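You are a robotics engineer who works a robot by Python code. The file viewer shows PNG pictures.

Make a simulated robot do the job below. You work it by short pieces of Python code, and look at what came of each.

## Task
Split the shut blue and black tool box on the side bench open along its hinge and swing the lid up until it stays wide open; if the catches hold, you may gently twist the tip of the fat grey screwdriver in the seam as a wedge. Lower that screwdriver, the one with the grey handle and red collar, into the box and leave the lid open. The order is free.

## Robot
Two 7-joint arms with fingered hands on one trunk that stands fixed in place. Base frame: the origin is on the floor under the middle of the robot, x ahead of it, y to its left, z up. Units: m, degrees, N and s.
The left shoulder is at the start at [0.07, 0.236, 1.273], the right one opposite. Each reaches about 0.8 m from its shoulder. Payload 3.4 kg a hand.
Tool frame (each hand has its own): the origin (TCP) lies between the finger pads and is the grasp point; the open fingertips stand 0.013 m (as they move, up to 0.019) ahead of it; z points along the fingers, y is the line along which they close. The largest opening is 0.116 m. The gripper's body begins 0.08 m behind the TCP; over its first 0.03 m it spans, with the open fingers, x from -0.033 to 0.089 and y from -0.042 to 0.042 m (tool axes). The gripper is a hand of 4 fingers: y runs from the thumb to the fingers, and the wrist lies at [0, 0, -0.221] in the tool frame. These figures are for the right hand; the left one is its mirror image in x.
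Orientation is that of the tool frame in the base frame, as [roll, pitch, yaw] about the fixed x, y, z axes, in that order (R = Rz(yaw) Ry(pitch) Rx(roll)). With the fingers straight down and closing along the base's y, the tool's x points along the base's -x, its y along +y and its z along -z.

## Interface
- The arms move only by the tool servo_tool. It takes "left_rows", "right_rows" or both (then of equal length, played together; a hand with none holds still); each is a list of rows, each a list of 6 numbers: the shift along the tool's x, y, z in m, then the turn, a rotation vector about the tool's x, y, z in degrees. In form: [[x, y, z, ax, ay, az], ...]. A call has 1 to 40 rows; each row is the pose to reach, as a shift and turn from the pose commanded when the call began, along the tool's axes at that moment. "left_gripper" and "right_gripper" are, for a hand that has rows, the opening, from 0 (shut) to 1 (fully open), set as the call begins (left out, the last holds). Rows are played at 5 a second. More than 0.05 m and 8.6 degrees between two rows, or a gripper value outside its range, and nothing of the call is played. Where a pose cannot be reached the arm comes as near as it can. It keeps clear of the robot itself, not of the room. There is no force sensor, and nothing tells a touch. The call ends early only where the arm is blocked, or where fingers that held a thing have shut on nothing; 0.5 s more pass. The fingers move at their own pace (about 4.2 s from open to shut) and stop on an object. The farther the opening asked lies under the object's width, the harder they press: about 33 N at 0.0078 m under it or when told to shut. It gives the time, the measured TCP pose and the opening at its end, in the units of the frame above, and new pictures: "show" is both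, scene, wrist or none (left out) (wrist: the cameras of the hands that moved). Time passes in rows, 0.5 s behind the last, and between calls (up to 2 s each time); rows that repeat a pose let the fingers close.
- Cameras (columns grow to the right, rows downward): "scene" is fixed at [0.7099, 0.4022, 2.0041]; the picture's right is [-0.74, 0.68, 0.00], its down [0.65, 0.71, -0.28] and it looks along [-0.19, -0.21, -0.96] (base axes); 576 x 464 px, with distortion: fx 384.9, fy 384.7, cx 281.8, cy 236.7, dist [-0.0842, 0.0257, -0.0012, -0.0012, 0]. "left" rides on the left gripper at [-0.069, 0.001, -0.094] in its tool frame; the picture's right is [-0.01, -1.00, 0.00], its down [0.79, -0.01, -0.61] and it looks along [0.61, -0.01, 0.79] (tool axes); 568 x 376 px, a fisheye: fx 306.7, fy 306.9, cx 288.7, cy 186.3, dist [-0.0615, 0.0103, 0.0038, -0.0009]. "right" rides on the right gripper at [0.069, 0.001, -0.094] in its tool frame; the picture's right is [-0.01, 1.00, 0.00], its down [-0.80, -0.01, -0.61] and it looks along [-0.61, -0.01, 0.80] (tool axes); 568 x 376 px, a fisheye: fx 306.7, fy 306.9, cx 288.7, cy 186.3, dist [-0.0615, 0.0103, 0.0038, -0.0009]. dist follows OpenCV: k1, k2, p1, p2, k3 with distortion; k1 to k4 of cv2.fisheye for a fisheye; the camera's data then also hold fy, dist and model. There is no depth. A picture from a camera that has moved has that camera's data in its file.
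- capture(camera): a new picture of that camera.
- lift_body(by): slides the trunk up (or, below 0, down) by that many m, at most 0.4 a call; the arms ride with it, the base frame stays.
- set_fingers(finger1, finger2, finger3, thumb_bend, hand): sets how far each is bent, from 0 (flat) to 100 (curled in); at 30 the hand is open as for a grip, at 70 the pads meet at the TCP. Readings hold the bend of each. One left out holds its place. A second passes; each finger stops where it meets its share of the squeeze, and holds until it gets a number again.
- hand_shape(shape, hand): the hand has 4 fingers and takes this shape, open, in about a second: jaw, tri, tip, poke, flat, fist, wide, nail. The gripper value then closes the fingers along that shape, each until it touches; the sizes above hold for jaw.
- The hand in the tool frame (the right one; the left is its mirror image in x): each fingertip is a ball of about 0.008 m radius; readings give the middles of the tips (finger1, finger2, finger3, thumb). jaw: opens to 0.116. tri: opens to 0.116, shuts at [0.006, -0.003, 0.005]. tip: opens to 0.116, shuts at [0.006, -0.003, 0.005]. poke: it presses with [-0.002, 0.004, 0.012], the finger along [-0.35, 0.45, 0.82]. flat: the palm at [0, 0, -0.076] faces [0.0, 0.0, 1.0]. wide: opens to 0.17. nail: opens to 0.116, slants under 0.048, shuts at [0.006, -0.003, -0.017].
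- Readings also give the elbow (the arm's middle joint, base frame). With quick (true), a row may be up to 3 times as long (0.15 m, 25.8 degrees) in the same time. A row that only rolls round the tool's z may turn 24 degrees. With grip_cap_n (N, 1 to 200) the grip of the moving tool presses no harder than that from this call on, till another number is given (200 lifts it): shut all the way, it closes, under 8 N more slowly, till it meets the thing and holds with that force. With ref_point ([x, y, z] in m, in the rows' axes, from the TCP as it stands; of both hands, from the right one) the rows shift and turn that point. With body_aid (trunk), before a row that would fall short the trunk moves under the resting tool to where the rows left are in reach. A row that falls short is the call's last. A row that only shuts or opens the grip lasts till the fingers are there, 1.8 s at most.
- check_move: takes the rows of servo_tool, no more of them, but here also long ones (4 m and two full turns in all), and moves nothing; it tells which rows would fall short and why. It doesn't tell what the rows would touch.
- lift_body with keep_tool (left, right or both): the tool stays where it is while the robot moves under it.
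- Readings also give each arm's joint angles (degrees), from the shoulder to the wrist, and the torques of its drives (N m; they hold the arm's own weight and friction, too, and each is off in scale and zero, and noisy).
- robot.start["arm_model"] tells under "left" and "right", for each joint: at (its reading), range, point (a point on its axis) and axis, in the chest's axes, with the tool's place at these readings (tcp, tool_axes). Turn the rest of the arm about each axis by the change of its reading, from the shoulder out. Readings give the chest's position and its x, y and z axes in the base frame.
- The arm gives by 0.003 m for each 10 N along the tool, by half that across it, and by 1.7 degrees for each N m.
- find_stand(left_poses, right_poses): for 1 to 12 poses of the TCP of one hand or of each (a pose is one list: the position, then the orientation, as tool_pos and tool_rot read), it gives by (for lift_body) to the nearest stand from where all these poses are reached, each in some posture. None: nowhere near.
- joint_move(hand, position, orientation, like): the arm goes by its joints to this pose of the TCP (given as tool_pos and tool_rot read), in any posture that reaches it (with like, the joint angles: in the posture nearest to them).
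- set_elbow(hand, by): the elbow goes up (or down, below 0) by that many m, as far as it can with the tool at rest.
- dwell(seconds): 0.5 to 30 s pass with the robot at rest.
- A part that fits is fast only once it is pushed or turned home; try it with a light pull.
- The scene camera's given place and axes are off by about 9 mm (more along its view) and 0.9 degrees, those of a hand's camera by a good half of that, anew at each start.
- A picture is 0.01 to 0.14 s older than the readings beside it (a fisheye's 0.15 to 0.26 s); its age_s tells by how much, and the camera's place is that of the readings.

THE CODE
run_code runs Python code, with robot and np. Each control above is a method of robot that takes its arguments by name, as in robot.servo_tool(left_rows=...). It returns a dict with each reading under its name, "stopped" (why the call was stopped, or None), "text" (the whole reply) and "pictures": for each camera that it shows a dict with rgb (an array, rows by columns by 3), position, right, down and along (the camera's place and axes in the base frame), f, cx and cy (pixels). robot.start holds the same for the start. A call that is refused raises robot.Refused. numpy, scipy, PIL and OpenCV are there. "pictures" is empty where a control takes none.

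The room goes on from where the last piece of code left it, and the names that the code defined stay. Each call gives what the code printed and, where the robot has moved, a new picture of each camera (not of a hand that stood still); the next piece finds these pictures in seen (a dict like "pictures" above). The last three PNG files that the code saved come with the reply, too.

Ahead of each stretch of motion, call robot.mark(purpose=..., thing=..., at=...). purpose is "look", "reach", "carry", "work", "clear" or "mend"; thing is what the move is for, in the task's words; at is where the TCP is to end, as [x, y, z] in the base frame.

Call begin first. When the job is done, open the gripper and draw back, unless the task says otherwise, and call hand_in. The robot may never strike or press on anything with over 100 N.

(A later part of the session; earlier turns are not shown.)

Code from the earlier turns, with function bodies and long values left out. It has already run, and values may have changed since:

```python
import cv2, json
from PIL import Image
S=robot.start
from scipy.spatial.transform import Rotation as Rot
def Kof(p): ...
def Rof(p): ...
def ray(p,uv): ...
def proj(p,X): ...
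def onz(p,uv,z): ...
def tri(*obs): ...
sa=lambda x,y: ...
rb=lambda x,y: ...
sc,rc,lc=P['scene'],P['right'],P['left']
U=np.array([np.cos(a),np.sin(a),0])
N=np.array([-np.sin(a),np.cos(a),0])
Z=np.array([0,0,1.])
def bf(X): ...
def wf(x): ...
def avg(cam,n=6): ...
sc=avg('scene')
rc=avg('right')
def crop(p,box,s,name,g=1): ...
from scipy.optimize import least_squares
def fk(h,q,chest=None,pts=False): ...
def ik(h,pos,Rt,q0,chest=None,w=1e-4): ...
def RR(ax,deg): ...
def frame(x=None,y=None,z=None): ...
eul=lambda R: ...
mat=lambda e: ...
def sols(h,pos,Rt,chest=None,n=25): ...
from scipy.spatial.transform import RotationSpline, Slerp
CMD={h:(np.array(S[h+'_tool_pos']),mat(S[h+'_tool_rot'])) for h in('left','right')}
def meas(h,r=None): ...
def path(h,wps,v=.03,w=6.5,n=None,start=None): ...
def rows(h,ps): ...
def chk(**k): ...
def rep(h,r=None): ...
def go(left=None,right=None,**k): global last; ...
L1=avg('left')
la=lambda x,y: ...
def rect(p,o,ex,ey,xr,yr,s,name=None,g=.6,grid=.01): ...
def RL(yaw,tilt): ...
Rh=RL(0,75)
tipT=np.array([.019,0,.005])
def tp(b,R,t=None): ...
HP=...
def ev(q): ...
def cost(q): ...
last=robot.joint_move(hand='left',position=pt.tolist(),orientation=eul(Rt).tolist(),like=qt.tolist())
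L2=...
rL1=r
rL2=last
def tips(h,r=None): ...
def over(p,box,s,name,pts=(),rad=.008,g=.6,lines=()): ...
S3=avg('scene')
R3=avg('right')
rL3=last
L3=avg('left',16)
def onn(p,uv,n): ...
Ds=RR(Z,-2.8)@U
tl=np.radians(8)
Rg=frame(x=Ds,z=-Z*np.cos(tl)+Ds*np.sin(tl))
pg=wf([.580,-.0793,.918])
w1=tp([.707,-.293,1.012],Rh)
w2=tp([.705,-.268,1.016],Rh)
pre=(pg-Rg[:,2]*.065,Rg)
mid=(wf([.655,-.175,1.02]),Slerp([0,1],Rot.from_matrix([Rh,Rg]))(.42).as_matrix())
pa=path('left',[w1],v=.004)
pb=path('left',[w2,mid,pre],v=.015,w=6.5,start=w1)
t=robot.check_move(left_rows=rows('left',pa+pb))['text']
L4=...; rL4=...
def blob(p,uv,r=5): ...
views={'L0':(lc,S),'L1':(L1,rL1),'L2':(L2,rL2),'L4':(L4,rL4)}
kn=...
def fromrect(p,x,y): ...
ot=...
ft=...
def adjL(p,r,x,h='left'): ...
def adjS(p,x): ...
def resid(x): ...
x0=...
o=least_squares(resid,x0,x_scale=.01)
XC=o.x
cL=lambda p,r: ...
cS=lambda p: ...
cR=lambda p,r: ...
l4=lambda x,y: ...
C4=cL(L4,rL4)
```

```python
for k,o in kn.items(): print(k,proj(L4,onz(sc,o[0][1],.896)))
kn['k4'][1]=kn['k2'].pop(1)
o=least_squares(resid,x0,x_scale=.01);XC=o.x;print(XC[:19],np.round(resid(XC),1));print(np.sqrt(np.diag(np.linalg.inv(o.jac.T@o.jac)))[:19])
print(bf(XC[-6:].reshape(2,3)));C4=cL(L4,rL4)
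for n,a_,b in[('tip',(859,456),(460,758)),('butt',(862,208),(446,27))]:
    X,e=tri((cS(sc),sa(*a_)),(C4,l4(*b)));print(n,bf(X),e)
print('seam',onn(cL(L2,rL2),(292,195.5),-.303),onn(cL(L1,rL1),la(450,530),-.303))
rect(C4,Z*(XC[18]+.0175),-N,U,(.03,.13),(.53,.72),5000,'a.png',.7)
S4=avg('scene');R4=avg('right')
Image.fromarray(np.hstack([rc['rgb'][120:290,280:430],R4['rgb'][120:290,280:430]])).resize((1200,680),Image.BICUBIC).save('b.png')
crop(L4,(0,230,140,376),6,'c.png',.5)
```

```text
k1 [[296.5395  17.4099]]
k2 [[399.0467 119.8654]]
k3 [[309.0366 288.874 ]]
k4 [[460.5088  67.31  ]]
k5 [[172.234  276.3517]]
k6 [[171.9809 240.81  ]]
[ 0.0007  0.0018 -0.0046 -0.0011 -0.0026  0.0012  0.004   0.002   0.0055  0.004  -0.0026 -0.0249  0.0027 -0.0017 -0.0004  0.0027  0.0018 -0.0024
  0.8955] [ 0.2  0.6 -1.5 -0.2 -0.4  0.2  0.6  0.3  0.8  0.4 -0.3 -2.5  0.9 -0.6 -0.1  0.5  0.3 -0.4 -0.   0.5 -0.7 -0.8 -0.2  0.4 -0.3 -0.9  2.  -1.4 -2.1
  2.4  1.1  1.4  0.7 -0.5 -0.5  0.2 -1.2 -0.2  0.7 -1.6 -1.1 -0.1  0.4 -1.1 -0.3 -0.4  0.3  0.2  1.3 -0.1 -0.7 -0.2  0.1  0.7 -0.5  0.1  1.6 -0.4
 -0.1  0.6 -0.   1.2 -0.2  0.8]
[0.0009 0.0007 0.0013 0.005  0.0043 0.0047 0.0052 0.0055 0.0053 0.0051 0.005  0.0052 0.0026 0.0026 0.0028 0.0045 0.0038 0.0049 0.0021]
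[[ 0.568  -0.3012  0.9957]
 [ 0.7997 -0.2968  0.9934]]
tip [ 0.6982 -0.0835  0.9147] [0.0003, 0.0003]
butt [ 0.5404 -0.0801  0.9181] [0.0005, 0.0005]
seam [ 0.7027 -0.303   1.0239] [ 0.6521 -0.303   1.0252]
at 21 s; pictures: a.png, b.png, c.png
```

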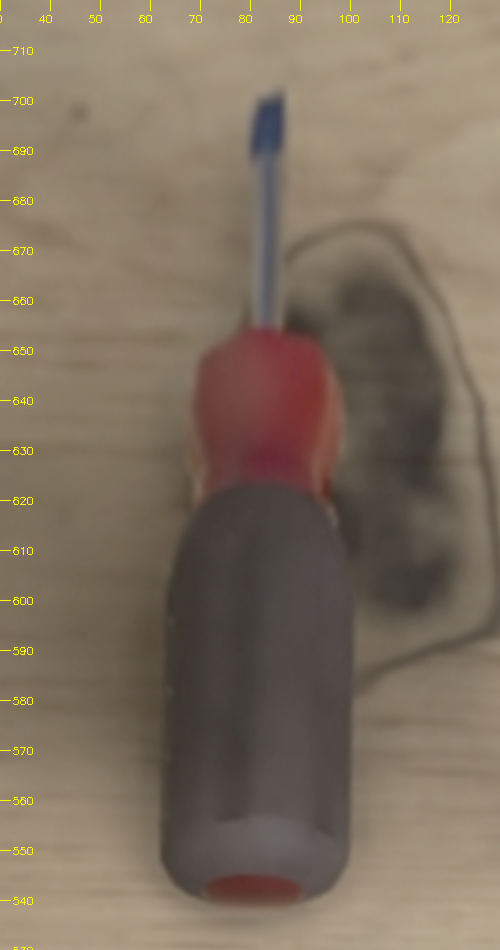

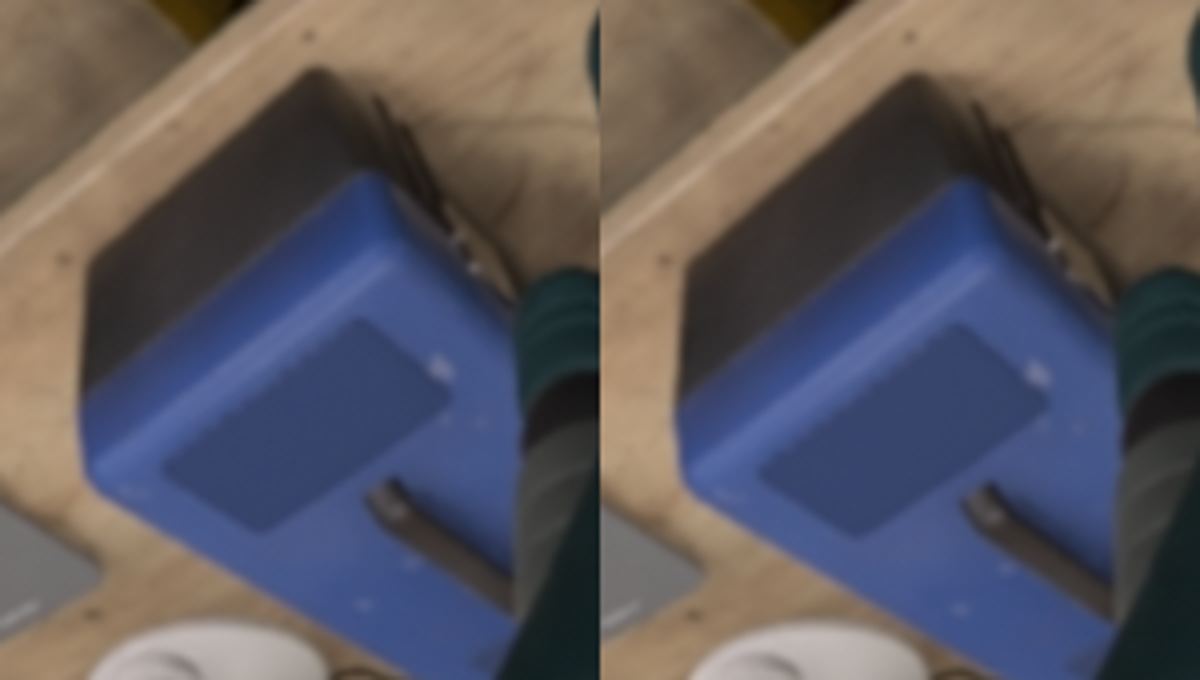

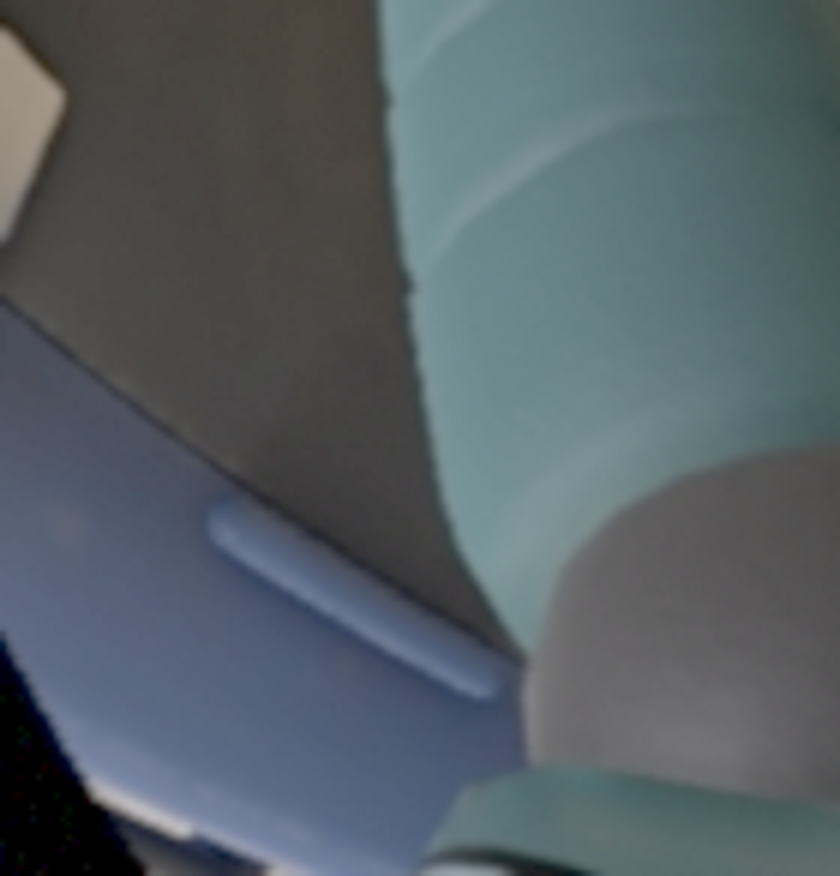

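```python
def shift(a,b,box,g=.6):
    x0,y0,x1,y1=box;A=((a['rgb'].mean(2)/255)**g).astype(np.float32);Bm=((b['rgb'].mean(2)/255)**g).astype(np.float32)
    W=np.array([[1,0,x0],[0,1,y0]],np.float32)
    c,W=cv2.findTransformECC(A[y0:y1,x0:x1].copy(),Bm,W,cv2.MOTION_TRANSLATION,(3,100,1e-6),None,1);return (W[:,2]-[x0,y0]).round(2)
for nm,bx in(('front bottom',(351,132,367,146)),('rear bottom',(298,180,310,193)),('panel corner',(380,207,398,226)),('bin',(305,82,345,115))):
    print(nm,shift(rc,R3,bx),shift(rc,R4,bx))
for nm,bx in(('handle',(205,278,228,360)),('near corner',(175,235,192,252)),('far corner',(165,392,182,409)),('catch',(261,260,269,288))):
    print(nm,shift(sc,S3,bx),shift(sc,S4,bx))
def jac(h,q,t):
    q=np.array(q,float);f=lambda q:(lambda p,R:p+R@t)(*fk(h,q))
    return np.array([(f(q+np.eye(7)[i]*.01)-f(q))/np.radians(.01) for i in range(7)])
J=jac('left',rL3['left_joint angles'],tipT);d=np.array([2.0,-1.2,.5,1.85,.71,-.17,.05]);w=1/np.array([.6,.6,.3,.3,.08,.08,.05])
F=np.linalg.lstsq(J*w[:,None],d*w,rcond=None)[0];print(bf(F),J@F)
```

```text
front bottom [-0.37  1.25] [-0.35  1.25]
rear bottom [-0.46  1.04] [-0.46  1.05]
panel corner [-1.07  3.16] [-0.86  1.44]
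bin [0.35 0.39] [0.28 0.36]
handle [-2.5   0.12] [-1.52  0.17]
near corner [-1.41 -0.12] [-0.98 -0.05]
far corner [-2.4  -0.01] [-1.84 -0.06]
catch [-1.75 -0.11] [-1.04  0.16]
[ 0.3814 -3.8549  3.0175] [ 2.6328 -1.3422  0.5743  1.7441  0.6791 -0.163   0.0071]
at 21 s; pictures: none, as the robot has not moved
```

```python
print(last['left_fingertips'])
Ds=RR(Z,-1.6)@U
Rg=frame(x=Ds,z=-Z*np.cos(tl)+Ds*np.sin(tl))
pg=wf([.5765,-.081,.9135])-Rg[:,2]*.008
robot.mark(purpose='reach',thing='the fat grey screwdriver',at=pg.tolist())
pl=path('left',[(pg,Rg)],v=.013)
t=robot.check_move(left_rows=rows('left',pl))['text'];print(t)
if t.startswith('every row'):
    go(left=pl,left_gripper=.44)
    go(left=[pl[-1]],left_gripper=0.)
    print(last['left_fingertips'],bf(tips('left')))
    L5=avg('left');rL5=last
    crop(L5,(180,80,400,340),4,'a.png',.7)
```

```text
[[-0.0181, 0.0401, 0.0046], [0.0185, 0.0401, 0.0048], [0.0193, -0.0397, 0.0048], [-0.0191, -0.041, 0.0045]]
every row is in reach
left fingertips at the last pose, as now bent (base frame): [[0.466, 0.327, 0.914], [0.492, 0.354, 0.919], [0.435, 0.41, 0.919], [0.408, 0.383, 0.915]]
left bf [ 0.574  -0.0815  0.9214] err [-0.0013 -0.0005 -0.    ] roterr [ 0.2 -0.  -0.2] gap 0.0511 bend [53.0, 52.0, 52.0, 52.0] 
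 q [23.0, 61.6, -32.7, 105.9, -124.8, 88.9, 164.8] tq [7.72, 6.0, 5.78, 1.9, -0.16, -0.04, 0.05] chest 1.2741
t 22.8 stopped None
left bf [ 0.5742 -0.0817  0.921 ] err [-0.0012 -0.0007 -0.0004] roterr [ 0.2 -0.  -0.2] gap 0.0314 bend [60.0, 60.0, 61.0, 59.0] 
 q [22.9, 61.6, -32.8, 105.9, -124.8, 88.8, 164.9] tq [8.27, 6.59, 6.09, 2.19, -0.09, 0.02, 0.04] chest 1.2741
t 24.3 stopped None
[[-0.0191, 0.0232, 0.0039], [0.0194, 0.0234, 0.004], [0.0187, -0.0209, 0.0047], [-0.0182, -0.0204, 0.0028]] [[ 0.5551 -0.1043  0.9144]
 [ 0.5932 -0.1057  0.9197]
 [ 0.594  -0.0614  0.919 ]
 [ 0.5572 -0.0607  0.9158]]
at 24 s; pictures: scene, left, a.png
```

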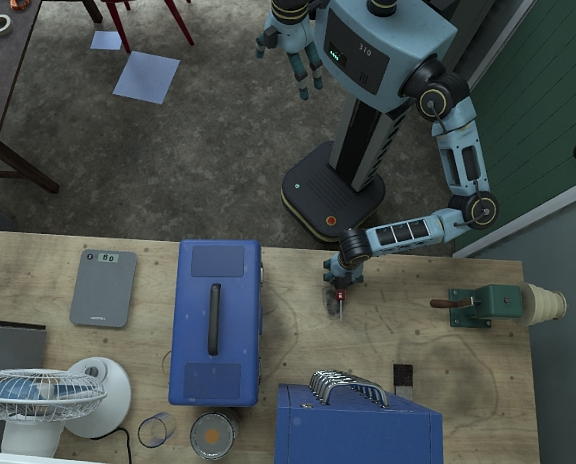

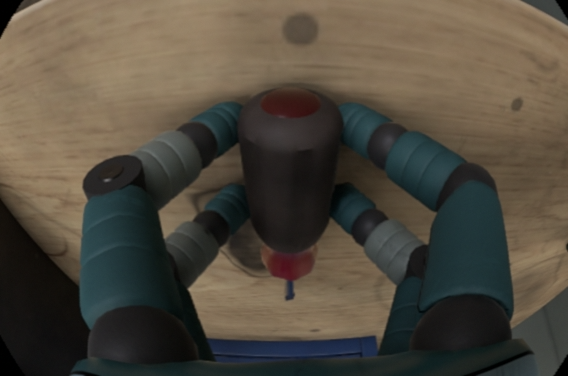

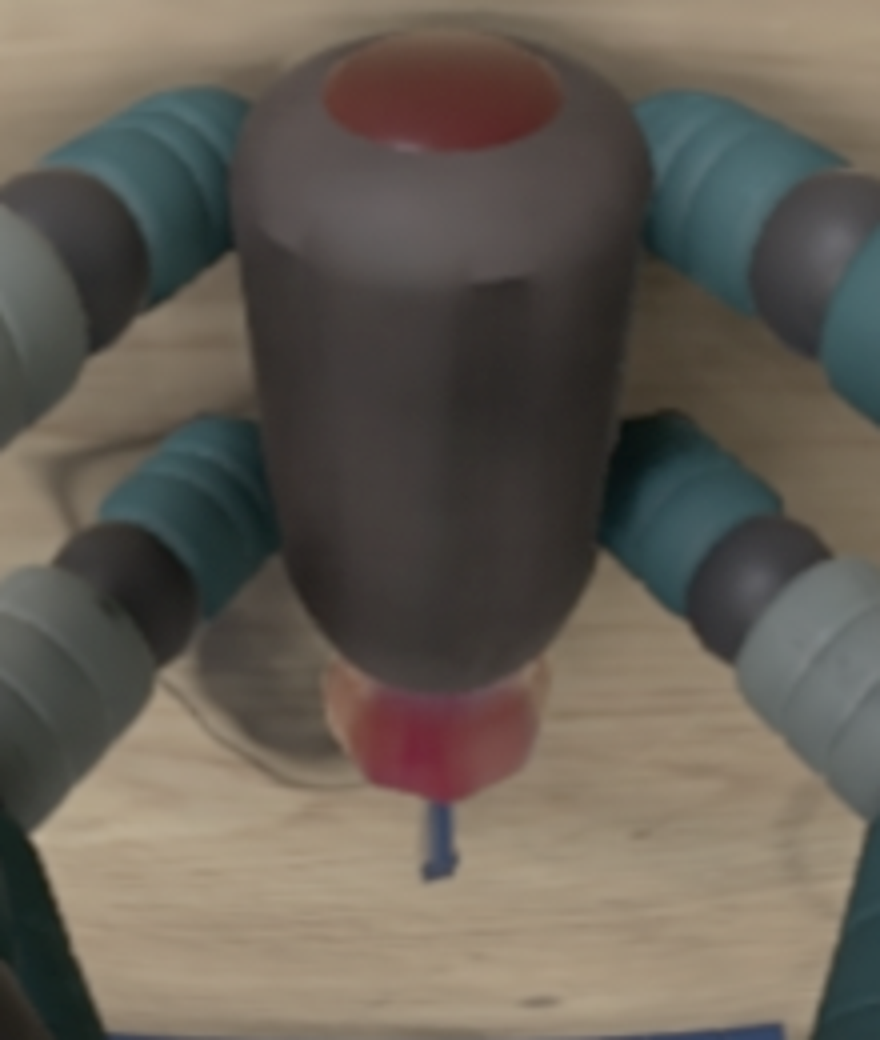

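```python
S5=avg('scene');L5=avg('left',12)
views['L5']=(L5,rL5)
kn['k1'].append(('L5',blob(L5,(300,29),24)));kn['k4'].append(('L5',blob(L5,(517,104),10)));kn['k3'].append(('L5',blob(L5,(314,330),6)))
o=least_squares(resid,XC,x_scale=.01);XC=o.x;print(XC[:19],np.round(resid(XC),1))
C4=cL(L4,rL4);C5=cL(L5,rL5);l5=lambda x,y:(180+x/4-.5,80+y/4-.5)
p,R=meas('left')
for n,obs in[('tip45',[(C4,l4(460,757)),(C5,l5(438,880))]),('tipS5',[(cS(S5),(341,320)),(C5,l5(438,880))]),('cap top',[(C4,l4(446,48)),(C5,l5(441,152))]),('capL',[(C4,l4(371,28)),(C5,l5(323,98))]),('capR',[(C4,l4(522,25)),(C5,l5(563,98))]),('k4',[(C4,kn['k4'][1][1]),(C5,kn['k4'][2][1])])]:
    X,e=tri(*obs);print(n,bf(X),e,R.T@(X-p))
crop(L5,(275,275,305,305),25,'a.png',.8)
over(cS(S5),(315,245,370,330),11,'b.png',tips('left'),g=1)
```

```text
[ 0.0009  0.0016 -0.0021 -0.011  -0.0024  0.0043  0.0023  0.002  -0.0029  0.0038 -0.0038 -0.025   0.0014 -0.0008 -0.0007  0.      0.0026 -0.0003
  0.901 ] [ 0.3  0.5 -0.7 -1.8 -0.4  0.7  0.3  0.3 -0.4  0.4 -0.4 -2.5  0.5 -0.3 -0.2  0.   0.4 -0.   0.2  0.4 -0.4 -0.5 -0.1 -0.  -0.1  0.3 -0.3 -0.6  2.
 -1.1 -3.5  4.2  0.9  1.1  1.2 -3.3 -0.3  0.  -1.9  3.6  1.9 -2.5 -1.  -0.6  1.1 -0.9 -0.5 -0.6  0.6 -0.3 -0.3 -0.4  0.3  0.2  1.2 -0.1 -0.7 -0.1
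 -0.6  0.4 -0.4 -0.3  1.2 -0.2 -0.1  0.7 -0.1  1.3 -0.4  1.1]
tip45 [ 0.6812 -0.085   0.9279] [0.0017, 0.0017] [0.107 0.    0.008]
tipS5 [ 0.696  -0.0855  0.922 ] [0.0016, 0.0016] [0.1208 0.     0.016 ]
cap top [ 0.5363 -0.0815  0.9406] [0.0013, 0.0013] [-0.0348  0.001  -0.0247]
capL [ 0.5347 -0.0895  0.9362] [0.001, 0.001] [-0.0367  0.009  -0.0206]
capR [ 0.537  -0.0728  0.9322] [0.0015, 0.0015] [-0.0355 -0.0077 -0.0163]
k4 [0.5456 0.028  0.9019] [0.0023, 0.0023] [-0.0343 -0.1087  0.0148]
at 24 s; pictures: a.png, b.png
```

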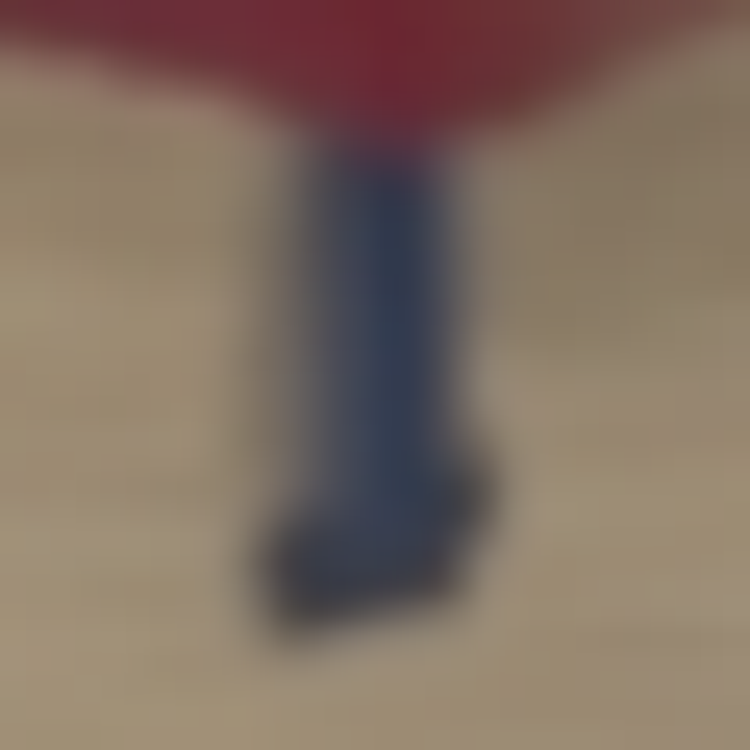

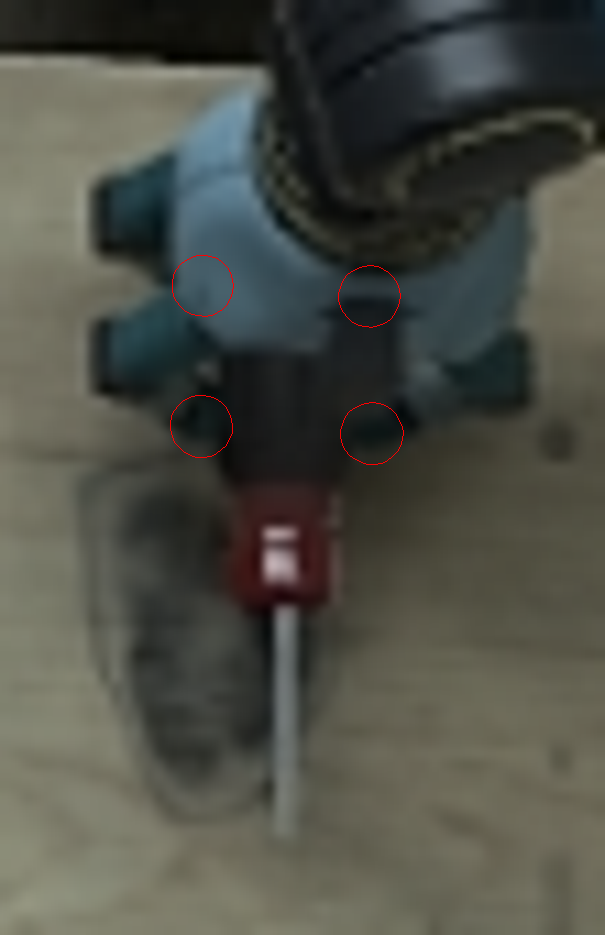

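```python
TIP=np.array([.121,0,.016])
def mkS(slope=9,roll=17):
    a=np.array([np.cos(np.radians(slope)),0,np.sin(np.radians(slope))]);w=RR(a,-roll)@np.array([0,1.,0]);return np.array([a,w,np.cross(a,w)]).T
ST=mkS();print(ST)
def sd(b,tw=0,up=2,yaw=0):
    a=RR(Z,yaw)@(-N*np.cos(np.radians(up))+Z*np.sin(np.radians(up)));w=RR(Z,yaw)@(-U)
    R=RR(a,tw)@np.array([a,w,np.cross(a,w)]).T@ST.T
    return (wf(b)-R@TIP,R)
print(bf(sd([.7,-.3,1.02])[1][:,2]),bf(sd([.7,-.3,1.02],60)[1][:,2]))
HN,HZ=-.512,1.025
def lidpose(phi,u=.523,rad=.16,nor=.028,yaw=0):
    f=np.radians(phi);r_=np.cos(f)*N+np.sin(f)*Z;m=-np.sin(f)*N+np.cos(f)*Z
    return (wf([u,HN,HZ])+rad*r_+nor*m,RR(r_,yaw)@frame(x=r_,z=U))
preL=sd([.700,-.278,1.019]);preR=lidpose(16,u=.45)
up=(CMD['left'][0]+Z*.05,CMD['left'][1])
pR=path('right',[preR],v=.025,w=6);pL=path('left',[up,preL],v=.012,w=6,n=len(pR));print(len(pR))
chk(left=pL,right=pR)
chk(left=pL+[sd([.7,-.31,1.025]),sd([.7,-.31,1.028],35),sd([.7,-.31,1.028],70),sd([.7,-.335,1.085],70)])
chk(right=pR+[lidpose(f) for f in(16,30,45,60,75,90,100,105,110,115)])
q=last['right_joint angles']
for p,R in pR[::4]+[lidpose(f) for f in(16,30,45,60,75,90,100,110)]:
    q,e,ea=ik('right',p,R,q,None,1e-3);print(bf(p),q.round(),round(e,4))
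```

```text
[[ 0.9877  0.0457 -0.1496]
 [ 0.      0.9563  0.2924]
 [ 0.1564 -0.2888  0.9445]]
[ 0.2888 -0.1893 -0.9385] [ 0.9624 -0.1641 -0.2166]
21
every row is in reach
left fingertips at the last pose, as now bent (base frame): [[0.564, 0.406, 0.998], [0.59, 0.38, 1.005], [0.618, 0.411, 1.018], [0.591, 0.438, 1.012]]
right fingertips at the last pose, as now bent (base frame): [[0.577, 0.086, 1.166], [0.604, 0.061, 1.155], [0.577, 0.086, 1.029], [0.55, 0.111, 1.039]]
left hand would fall short: row 24, 25 (row 24: joint 3, 5 at its end (1 is at the shoulder); short by 0.002 m and 12.0 degrees; another posture of the arm reaches the last pose; with body_aid the robot looks for a place from which the rows are in reach)
left fingertips at the last pose, as now bent (base frame): [[0.625, 0.388, 1.057], [0.648, 0.358, 1.058], [0.649, 0.361, 1.102], [0.624, 0.39, 1.101]]
right hand would fall short: row 30, 31 (row 30: joint 7 at its end (1 is at the shoulder); short by 0.005 m and 2.0 degrees; the last pose is in reach with the trunk moved by -0.1 m; with body_aid the robot looks for a place from which the rows are in reach)
right fingertips at the last pose, as now bent (base frame): [[0.852, -0.069, 1.149], [0.84, -0.058, 1.114], [0.752, 0.023, 1.17], [0.764, 0.012, 1.204]]
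[ 0.2486 -0.2461  1.381 ] [142.   8. -94.  73. -40. 107. 161.] 0.0
[ 0.2837 -0.267   1.3313] [137.  20. -96.  89. -45.  84. 169.] 0.0004
[ 0.3308 -0.295   1.2646] [ 141.   29. -116.  106.  -45.   44.  172.] 0.0008
[ 0.378  -0.3231  1.1979] [ 139.   24. -136.  115.  -41.   -1.  172.] 0.0007
[ 0.4251 -0.3511  1.1312] [ 115.   20. -137.  108.  -40.  -36.  166.] 0.0003
[ 0.45   -0.3659  1.096 ] [ 100.   16. -135.   97.  -46.  -49.  169.] 0.0003
[ 0.523  -0.3659  1.096 ] [  92.    6. -128.   77.  -47.  -40.  172.] 0.0006
[ 0.523  -0.3874  1.1292] [  85.   15. -109.   78.  -50.  -27.  172.] 0.0006
[ 0.523  -0.4187  1.1579] [ 76.  20. -91.  77. -48. -14. 172.] 0.0005
[ 0.523  -0.4562  1.1776] [ 71.  20. -79.  71. -40.  -3. 172.] 0.0003
[ 0.523  -0.4976  1.1868] [ 71.  19. -73.  63. -28.   6. 172.] 0.0002
[ 0.523 -0.54   1.185] [ 73.  16. -74.  50. -12.  15. 172.] 0.0004
[ 0.523  -0.5674  1.1777] [ 77.  12. -82.  38.   5.  23. 172.] 0.0008
[ 0.523  -0.593   1.1658] [  81.    7. -101.   26.   32.   30.  172.] 0.0055
at 24 s; pictures: scene
```

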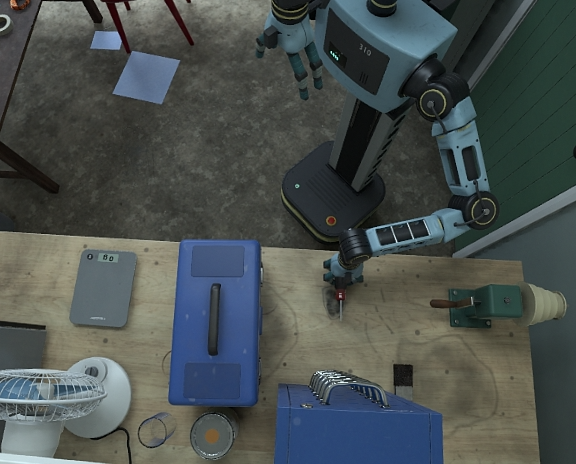

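```python
def lidpose(phi,u=.523,rad=.16,nor=.028,yaw=0):
    f=np.radians(phi);r_=np.cos(f)*N+np.sin(f)*Z;m=-np.sin(f)*N+np.cos(f)*Z
    return (wf([u,HN,HZ])+rad*r_+nor*m,RR(r_,-yaw)@frame(x=-r_,z=U))
preR=lidpose(16,u=.45)
pR=path('right',[preR],v=.025,w=7);pL=path('left',[up,preL],v=.012,w=6,n=len(pR));print(len(pR))
chk(right=pR+[lidpose(f) for f in(16,30,45,60,75,90,100,105,110,115)])
q=last['right_joint angles']
for p,R in pR[::4]+[lidpose(f) for f in(16,30,45,60,75,90,100,110)]:
    q,e,ea=ik('right',p,R,q,None,1e-3);print(bf(p),q.round(),round(e,4))
tw=[sd([.7,-.31,1.025+.003*np.sin(np.radians(t))],t) for t in range(0,88,8)]
chk(left=pL+tw)
q=last['left_joint angles']
for p,R in pL[::4]+tw:
    q,e,ea=ik('left',p,R,q,None,1e-3);print(bf(p),q.round(),round(e,4),bf(fk('left',q,None,True)[2][3]))
```

```text
24
right hand would fall short: row 18, 19, 20, 21, 22, 23, 24, 25, 26, 27, 28, 29, 30, 31, 32, 33, 34 (row 18: joint 5, 7 at its end (1 is at the shoulder); short by 0.017 m and 6.0 degrees; the last pose is in reach with the trunk moved by -0.1 m; with body_aid the robot looks for a place from which the rows are in reach)
right fingertips at the last pose, as now bent (base frame): [[0.752, 0.023, 1.17], [0.764, 0.012, 1.204], [0.852, -0.069, 1.149], [0.84, -0.058, 1.114]]
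[ 0.2482 -0.2459  1.3815] [143.   8. -94.  73. -41. 107. 160.] 0.0
[ 0.2763 -0.2626  1.3418] [142.   9. -95.  85. -54.  97. 152.] 0.0002
[ 0.3176 -0.2871  1.2834] [ 141.   12. -100.  104.  -77.   78.  147.] 0.0003
[ 0.3588 -0.3117  1.225 ] [ 136.   13. -111.  119. -114.   64.  153.] 0.0004
[ 0.4001 -0.3362  1.1666] [ 122.   14. -125.  121. -163.   59.  159.] 0.0005
[ 0.4393 -0.3595  1.1112] [  30.   19.  -48.  104. -164.   24.   41.] 0.0032
[ 0.523  -0.3659  1.096 ] [  42.    8.  -55.   77. -164.    8.   37.] 0.0007
[ 0.523  -0.3874  1.1292] [  46.   10.  -55.   78. -152.   10.   44.] 0.0001
[ 0.523  -0.4187  1.1579] [  52.   13.  -56.   76. -138.   11.   51.] 0.0003
[ 0.523  -0.4562  1.1776] [  60.   16.  -62.   72. -119.    8.   56.] 0.0009
[ 0.523  -0.4976  1.1868] [ 58.  12. -48.  64. -92.  17.  35.] 0.0017
[ 0.523 -0.54   1.185] [ 59.   6. -37.  51. -79.  26.  26.] 0.0009
[ 0.523  -0.5674  1.1777] [ 63.   3. -30.  38. -72.  32.  22.] 0.0008
[ 0.523  -0.593   1.1658] [ 70.  -2. -24.  19. -66.  37.  17.] 0.0036
left hand would fall short: row 33, 34, 35 (row 33: joint 3, 5 at its end (1 is at the shoulder); short by 0.002 m and 5.0 degrees; another posture of the arm reaches the last pose; with body_aid the robot looks for a place from which the rows are in reach)
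left fingertips at the last pose, as now bent (base frame): [[0.609, 0.408, 1.001], [0.632, 0.378, 1.002], [0.628, 0.375, 1.046], [0.603, 0.404, 1.045]]
[ 0.5754 -0.081   0.923 ] [  23.   61.  -33.  105. -125.   89.  164.] 0.0 [0.4453 0.2082 1.1504]
[ 0.5754 -0.081   0.9595] [  26.   63.  -31.  108. -121.   93.  165.] 0.0001 [0.4504 0.2092 1.161 ]
[ 0.5795 -0.0834  0.983 ] [  29.   64.  -31.  109. -120.   96.  159.] 0.0001 [0.4546 0.2079 1.1688]
[ 0.601  -0.0963  0.9976] [  34.   63.  -34.  107. -122.   95.  136.] 0.0002 [0.4603 0.199  1.174 ]
[ 0.6384 -0.1187  1.0074] [  41.   61.  -38.  100. -124.   90.  105.] 0.0003 [0.467  0.1835 1.1776]
[ 0.6861 -0.1473  1.0115] [  48.   56.  -41.   87. -124.   84.   71.] 0.0005 [0.4743 0.1549 1.1791]
[ 0.7009 -0.1882  1.0178] [  55.   48.  -44.   76. -127.   83.   62.] 0.0003 [0.4785 0.111  1.1796]
[ 0.7013 -0.1882  1.0183] [  53.   51.  -46.   83. -133.   80.   67.] 0.0002 [0.4765 0.1248 1.1754]
[ 0.7017 -0.1882  1.0189] [  50.   53.  -48.   90. -142.   78.   73.] 0.0001 [0.4741 0.136  1.1715]
[ 0.7021 -0.1881  1.0196] [  48.   54.  -50.   94. -151.   76.   79.] 0.0001 [0.4713 0.1438 1.1671]
[ 0.7024 -0.1881  1.0203] [  45.   54.  -52.   98. -162.   75.   84.] 0.0001 [0.4682 0.1484 1.1617]
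[ 0.7026 -0.1881  1.021 ] [  63.   58.  -79.   99. -164.   73.   99.] 0.0009 [0.4836 0.1465 1.2037]
[ 0.7028 -0.1881  1.0217] [  91.   53. -120.   99. -164.   73.  120.] 0.0012 [0.4951 0.1135 1.2639]
[ 0.703  -0.1881  1.0223] [ 103.   41. -143.   98. -164.   76.  138.] 0.0006 [0.4901 0.0637 1.3008]
[ 0.7031 -0.1881  1.0229] [ 101.   34. -147.   94. -164.   83.  144.] 0.0033 [0.4835 0.0327 1.2943]
[ 0.7031 -0.1881  1.0235] [  96.   29. -147.   88. -164.   89.  145.] 0.0067 [0.4762 0.0091 1.2762]
[ 0.7031 -0.188   1.0241] [  91.   24. -147.   80. -164.   95.  147.] 0.0095 [ 0.4666 -0.011   1.2543]
at 24 s; pictures: scene
```

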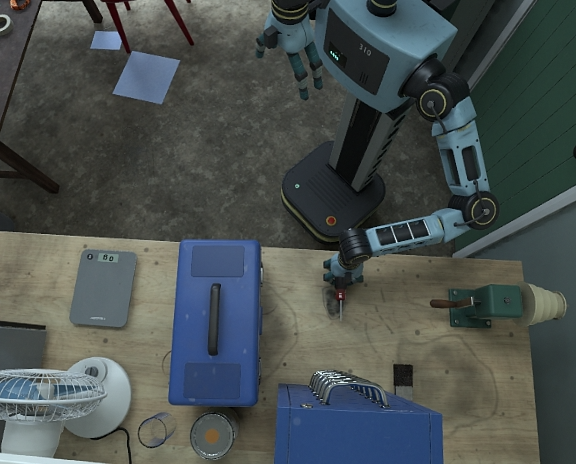

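```python
def follow(h,ps,q,ch,pr=1):
    for i,(p,R) in enumerate(ps):
        q,e,ea=ik(h,p,R,q,ch,1e-3)
        if pr and (i%pr==0 or i==len(ps)-1): print('  ',bf(p),q.round(),round(e,4),round(ea,1),bf(fk(h,q,ch,True)[2][3]).round(2))
    return q
qL=follow('left',pL[::3]+pL[-1:],last['left_joint angles'],None,0)
def lidpose(phi,u=.523,rad=.16,nor=.028,yaw=0,sg=-1):
    f=np.radians(phi);r_=np.cos(f)*N+np.sin(f)*Z;m=-np.sin(f)*N+np.cos(f)*Z
    return (wf([u,HN,HZ])+rad*r_+nor*m,RR(r_,-yaw)@frame(x=sg*r_,z=U))
for ch in(1.12,1.05):
    print('chest',ch);q=qL
    for c in np.linspace(1.274,ch,5): q=follow('left',pL[-1:],q,c,0)
    follow('left',tw,q,ch,2)
    for sg in(1,-1):
        print(' right',sg)
        st=(CMD['right'][0]-Z*(1.274-ch),CMD['right'][1])
        pr_=path('right',[lidpose(16,u=.45,sg=sg)],v=.025,w=7,start=st)
        q=follow('right',pr_[1::2],last['right_joint angles'],ch,3)
        follow('right',[lidpose(f,sg=sg) for f in(16,30,45,60,75,90,100,110)],q,ch,2)
```

```text
chest 1.12
   [ 0.7009 -0.1882  1.0178] [  74.   45.  -42.   72. -124.  102.   58.] 0.0002 0.1 [0.49 0.08 1.09]
   [ 0.7017 -0.1882  1.0189] [  68.   51.  -45.   89. -134.   96.   66.] 0.0001 0.1 [0.49 0.11 1.07]
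   [ 0.7024 -0.1881  1.0203] [  64.   56.  -49.  101. -148.   90.   73.] 0.0001 0.1 [0.49 0.13 1.06]
   [ 0.7028 -0.1881  1.0217] [  65.   60.  -61.  108. -164.   86.   83.] 0.0002 0.2 [0.49 0.15 1.07]
   [ 0.7031 -0.1881  1.0229] [ 117.   53. -134.  109. -164.   83.  118.] 0.001 0.9 [0.49 0.12 1.19]
   [ 0.7031 -0.188   1.0241] [ 118.   37. -147.  103. -164.   94.  133.] 0.0083 5.9 [0.48 0.06 1.21]
 right 1
   [ 0.2547 -0.2497  1.2242] [142.  10. -94.  74. -41. 104. 162.] 0.0001 0.0 [-0.02 -0.35  1.33]
   [ 0.329  -0.2939  1.1754] [ 141.   29. -107.   98.  -43.   57.  172.] 0.0005 0.3 [-0.09 -0.41  1.31]
   [ 0.4071 -0.3404  1.1241] [ 142.   25. -134.  112.  -32.   -8.  172.] 0.0002 0.2 [-0.08 -0.41  1.31]
   [ 0.4481 -0.3648  1.0973] [ 126.   20. -133.  108.  -30.  -37.  170.] 0.0001 0.1 [-0.03 -0.43  1.26]
   [ 0.523  -0.3659  1.096 ] [ 117.    9. -128.   88.  -30.  -32.  172.] 0.0004 0.1 [ 0.03 -0.41  1.23]
   [ 0.523  -0.4187  1.1579] [ 107.   20. -107.   81.  -19.  -13.  172.] 0.0002 0.1 [-0.   -0.44  1.19]
   [ 0.523  -0.4976  1.1868] [ 103.   20. -100.   64.    6.    4.  172.] 0.0003 0.2 [ 0.   -0.45  1.18]
   [ 0.523  -0.5674  1.1777] [ 108.   12. -123.   44.   50.   22.  172.] 0.0022 1.0 [ 0.03 -0.43  1.19]
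   [ 0.523  -0.593   1.1658] [ 110.    7. -141.   40.   75.   29.  172.] 0.0081 3.3 [ 0.04 -0.42  1.19]
 right -1
   [ 0.2518 -0.248   1.2261] [143.   8. -94.  73. -42. 107. 159.] 0.0 0.0 [-0.02 -0.34  1.34]
   [ 0.3073 -0.281   1.1897] [144.  11. -96.  92. -67.  88. 142.] 0.0001 0.1 [-0.03 -0.35  1.34]
   [ 0.3691 -0.3178  1.1491] [ 140.   18. -107.  115. -109.   62.  139.] 0.0002 0.1 [-0.05 -0.38  1.32]
   [ 0.4309 -0.3546  1.1085] [  98.   33.  -94.  115. -164.   43.  109.] 0.0034 2.8 [-0.05 -0.47  1.15]
   [ 0.45   -0.3659  1.096 ] [  63.   29.  -65.  107. -164.   28.   67.] 0.0003 0.2 [-0.05 -0.45  1.02]
   [ 0.523  -0.3659  1.096 ] [  68.   16.  -67.   88. -164.   23.   65.] 0.0004 0.1 [ 0.01 -0.43  1.03]
   [ 0.523  -0.4187  1.1579] [  76.   17.  -63.   81. -137.   22.   72.] 0.0003 0.2 [ 0.01 -0.44  1.07]
   [ 0.523  -0.4976  1.1868] [  78.   15.  -54.   65. -101.   24.   61.] 0.0007 0.4 [ 0.02 -0.44  1.08]
   [ 0.523  -0.5674  1.1777] [ 79.   7. -40.  42. -82.  33.  51.] 0.0006 0.2 [ 0.05 -0.42  1.09]
   [ 0.523  -0.593   1.1658] [ 82.   3. -35.  28. -76.  37.  47.] 0.0013 0.3 [ 0.06 -0.41  1.11]
chest 1.05
   [ 0.7009 -0.1882  1.0178] [  85.   41.  -43.   64. -126.  108.   55.] 0.0002 0.1 [0.49 0.06 1.05]
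   [ 0.7017 -0.1882  1.0189] [  79.   48.  -45.   83. -133.  103.   62.] 0.0002 0.1 [0.49 0.09 1.03]
   [ 0.7024 -0.1881  1.0203] [  74.   53.  -49.   97. -144.   97.   68.] 0.0001 0.1 [0.49 0.12 1.02]
   [ 0.7028 -0.1881  1.0217] [  70.   57.  -54.  107. -160.   92.   74.] 0.0001 0.1 [0.49 0.14 1.01]
   [ 0.7031 -0.1881  1.0229] [ 107.   61. -108.  111. -164.   86.   98.] 0.0011 1.1 [0.49 0.15 1.09]
   [ 0.7031 -0.188   1.0241] [ 129.   42. -147.  108. -164.   90.  125.] 0.0051 3.5 [0.47 0.09 1.17]
 right 1
   [ 0.2547 -0.2497  1.1568] [142.  10. -94.  74. -41. 104. 162.] 0.0 0.0 [-0.02 -0.35  1.26]
   [ 0.329  -0.2939  1.1337] [ 140.   27. -104.   93.  -43.   62.  172.] 0.0004 0.2 [-0.09 -0.4   1.24]
   [ 0.4071 -0.3404  1.1094] [ 146.   27. -130.  108.  -29.    0.  172.] 0.0002 0.2 [-0.1  -0.4   1.25]
   [ 0.4481 -0.3648  1.0966] [ 135.   21. -131.  107.  -24.  -29.  171.] 0.0001 0.1 [-0.05 -0.41  1.22]
   [ 0.523  -0.3659  1.096 ] [ 126.    9. -127.   87.  -24.  -25.  172.] 0.0004 0.1 [ 0.01 -0.4   1.2 ]
   [ 0.523  -0.4187  1.1579] [ 118.   17. -111.   77.   -8.   -8.  172.] 0.0002 0.1 [-0.   -0.43  1.17]
   [ 0.523  -0.4976  1.1868] [ 117.   15. -113.   58.   23.    9.  172.] 0.0006 0.3 [ 0.01 -0.42  1.16]
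   [ 0.523  -0.5674  1.1777] [ 121.    4. -147.   43.   76.   28.  172.] 0.0076 3.3 [ 0.04 -0.4   1.17]
   [ 0.523  -0.593   1.1658] [ 119.    5. -147.   43.   84.   28.  172.] 0.0153 6.6 [ 0.04 -0.4   1.16]
 right -1
   [ 0.2518 -0.248   1.1577] [143.   8. -94.  73. -42. 107. 159.] 0.0 0.0 [-0.02 -0.34  1.27]
   [ 0.3073 -0.281   1.1405] [145.  10. -95.  89. -66.  90. 140.] 0.0001 0.1 [-0.03 -0.34  1.27]
   [ 0.3691 -0.3178  1.1212] [ 142.   19. -103.  111. -103.   63.  132.] 0.0002 0.1 [-0.06 -0.38  1.26]
   [ 0.4309 -0.3546  1.102 ] [ 124.   29. -111.  114. -162.   37.  129.] 0.0002 0.2 [-0.06 -0.44  1.18]
   [ 0.45   -0.3659  1.096 ] [  94.   33.  -86.  107. -164.   27.   94.] 0.0004 0.4 [-0.05 -0.48  1.07]
   [ 0.523  -0.3659  1.096 ] [  93.   19.  -86.   87. -164.   22.   92.] 0.0004 0.0 [ 0.01 -0.45  1.07]
   [ 0.523  -0.4187  1.1579] [ 103.   20.  -89.   77. -135.   14.   99.] 0.0005 0.3 [ 0.   -0.45  1.11]
   [ 0.523  -0.4976  1.1868] [ 123.   12. -126.   59. -117.  -13.  143.] 0.0017 1.0 [ 0.01 -0.41  1.18]
   [ 0.523  -0.5674  1.1777] [ 121.    4. -147.   43. -104.  -28.  172.] 0.0076 3.3 [ 0.04 -0.4   1.17]
   [ 0.523  -0.593   1.1658] [ 119.    5. -147.   43.  -96.  -28.  172.] 0.0153 6.6 [ 0.04 -0.4   1.16]
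at 24 s; pictures: none, as the robot has not moved
```

```python
robot.mark(purpose='carry',thing='the fat grey screwdriver, to the seam',at=preL[0].tolist())
pL=path('left',[up,preL],v=.015,w=6.5)
go(left=pL)
last=robot.lift_body(by=-.12,keep_tool='left');rep('left');print(last['stopped'],last['time'])
CMD['right']=meas('right')
L6=avg('left',10);S6=avg('scene');rL6=last
crop(L6,(200,240,380,350),6,'a.png',.6)
crop(S6,(245,280,335,360),10,'b.png',.8)
q0=np.array(last['right_joint angles']);ch=last['chest position'][2]
def lidpose(phi,u=.523,rad=.16,nor=.028,yaw=0,sg=1):
    f=np.radians(phi);r_=np.cos(f)*N+np.sin(f)*Z;m=-np.sin(f)*N+np.cos(f)*Z
    return (wf([u,HN,HZ])+rad*r_+nor*m,RR(r_,-yaw)@frame(x=sg*r_,z=U))
preR=lidpose(16,u=.44);HR=HP*[-1,1,1];res=[]
for m,q,el in sols('right',*preR,ch,80):
    tr=[fk('right',q0+(q-q0)*s,ch) for s in np.linspace(0,1,21)]
    pp=np.array([bf(p) for p,R in tr]);al=np.concatenate([bf(p+HR@R.T) for p,R in tr])
    res.append((np.linalg.norm(np.diff(pp,axis=0),axis=1).sum(),m,q,al.min(0),al.max(0),bf(el)))
res.sort(key=lambda a:a[0])
for a_ in res[:20]: print(round(a_[0],3),round(a_[1]),a_[2].round(),a_[3].round(3),a_[4].round(3),a_[5].round(2))
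```

```text
left bf [ 0.7013 -0.1564  1.0126] err [ 0.0003 -0.0002  0.0008] roterr [ 0.   0.2 -0.1] gap 0.0314 bend [60.0, 60.0, 61.0, 59.0] 
 q [50.3, 54.8, -41.8, 82.6, -123.6, 82.6, 62.2] tq [12.38, 4.27, 6.4, 1.88, -0.25, -0.35, 0.01] chest 1.2728
t 28.9 stopped None
left bf [ 0.7014 -0.1568  1.0126] err [ 0.0005 -0.0007  0.0008] roterr [-0.1  0.2 -0.1] gap 0.0313 bend [60.0, 60.0, 61.0, 59.0] 
 q [64.8, 53.4, -39.5, 82.0, -121.1, 98.4, 60.2] tq [12.32, 3.0, 5.92, 2.09, -0.22, -0.38, 0.05] chest 1.1518
None 31.3
0.331 0 [  51.   28.  -57.  109. -164.   27. -123.] [ 0.161 -0.444  1.016] [ 0.51  -0.157  1.384] [-0.06 -0.43  1.  ]
0.331 0 [  51.   28.  -57.  109. -164.   27. -123.] [ 0.161 -0.444  1.016] [ 0.51  -0.157  1.384] [-0.06 -0.43  1.  ]
0.337 4 [  47.   25.  -53.  109. -160.   28. -131.] [ 0.161 -0.436  1.016] [ 0.508 -0.157  1.384] [-0.06 -0.42  0.99]
0.348 7 [  44.   23.  -49.  109. -157.   30. -138.] [ 0.161 -0.43   1.016] [ 0.506 -0.157  1.384] [-0.06 -0.41  0.98]
0.353 8 [  43.   22.  -48.  109. -156.   30. -141.] [ 0.161 -0.427  1.016] [ 0.505 -0.157  1.384] [-0.06 -0.41  0.97]
0.367 27 [ 104.   31. -115.  109.  -29.  -33.  145.] [ 0.161 -0.418  1.016] [ 0.5   -0.156  1.384] [-0.05 -0.47  1.2 ]
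0.374 12 [  38.   18.  -42.  109. -152.   33. -150.] [ 0.161 -0.421  1.016] [ 0.505 -0.157  1.384] [-0.05 -0.39  0.95]
0.389 13 [  35.   15.  -39.  109. -151.   34. -156.] [ 0.161 -0.418  1.016] [ 0.507 -0.157  1.384] [-0.05 -0.37  0.95]
0.393 35 [ 87.  35. -97. 109. -19. -28. 122.] [ 0.161 -0.418  1.016] [ 0.487 -0.134  1.384] [-0.06 -0.48  1.14]
0.394 14 [  35.   14.  -38.  109. -150.   35. -157.] [ 0.161 -0.418  1.016] [ 0.508 -0.157  1.384] [-0.04 -0.37  0.94]
0.398 35 [ 85.  35. -95. 109. -17. -28. 118.] [ 0.161 -0.418  1.016] [ 0.485 -0.131  1.384] [-0.06 -0.48  1.13]
0.406 35 [ 82.  35. -91. 109. -15. -27. 113.] [ 0.161 -0.418  1.016] [ 0.482 -0.125  1.384] [-0.06 -0.48  1.12]
0.416 35 [ 79.  35. -88. 109. -12. -26. 108.] [ 0.161 -0.418  1.016] [ 0.48  -0.12   1.384] [-0.07 -0.47  1.11]
0.423 6 [  31.    8.  -34.  109. -148.   38. -166.] [ 0.161 -0.418  1.016] [ 0.511 -0.138  1.384] [-0.04 -0.34  0.93]
0.426 35 [ 76.  35. -85. 109.  -9. -26. 103.] [ 0.161 -0.418  1.016] [ 0.477 -0.115  1.384] [-0.07 -0.47  1.1 ]
0.446 0 [  28.    4.  -30.  109. -147.   40. -172.] [ 0.161 -0.418  1.016] [ 0.513 -0.119  1.384] [-0.03 -0.33  0.92]
0.446 0 [  28.    4.  -30.  109. -147.   40. -172.] [ 0.161 -0.418  1.016] [ 0.513 -0.119  1.384] [-0.03 -0.33  0.92]
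0.465 35 [ 67.  34. -75. 109.  -1. -25.  87.] [ 0.161 -0.418  1.016] [ 0.48  -0.099  1.384] [-0.07 -0.46  1.06]
0.467 35 [ 66.  34. -74. 109.  -0. -25.  87.] [ 0.161 -0.418  1.016] [ 0.48  -0.098  1.384] [-0.07 -0.46  1.06]
0.508 35 [ 59.  32. -67. 109.   7. -26.  73.] [ 0.161 -0.418  1.016] [ 0.484 -0.086  1.384] [-0.07 -0.45  1.04]
at 31 s; pictures: scene, right, left, a.png, b.png
```

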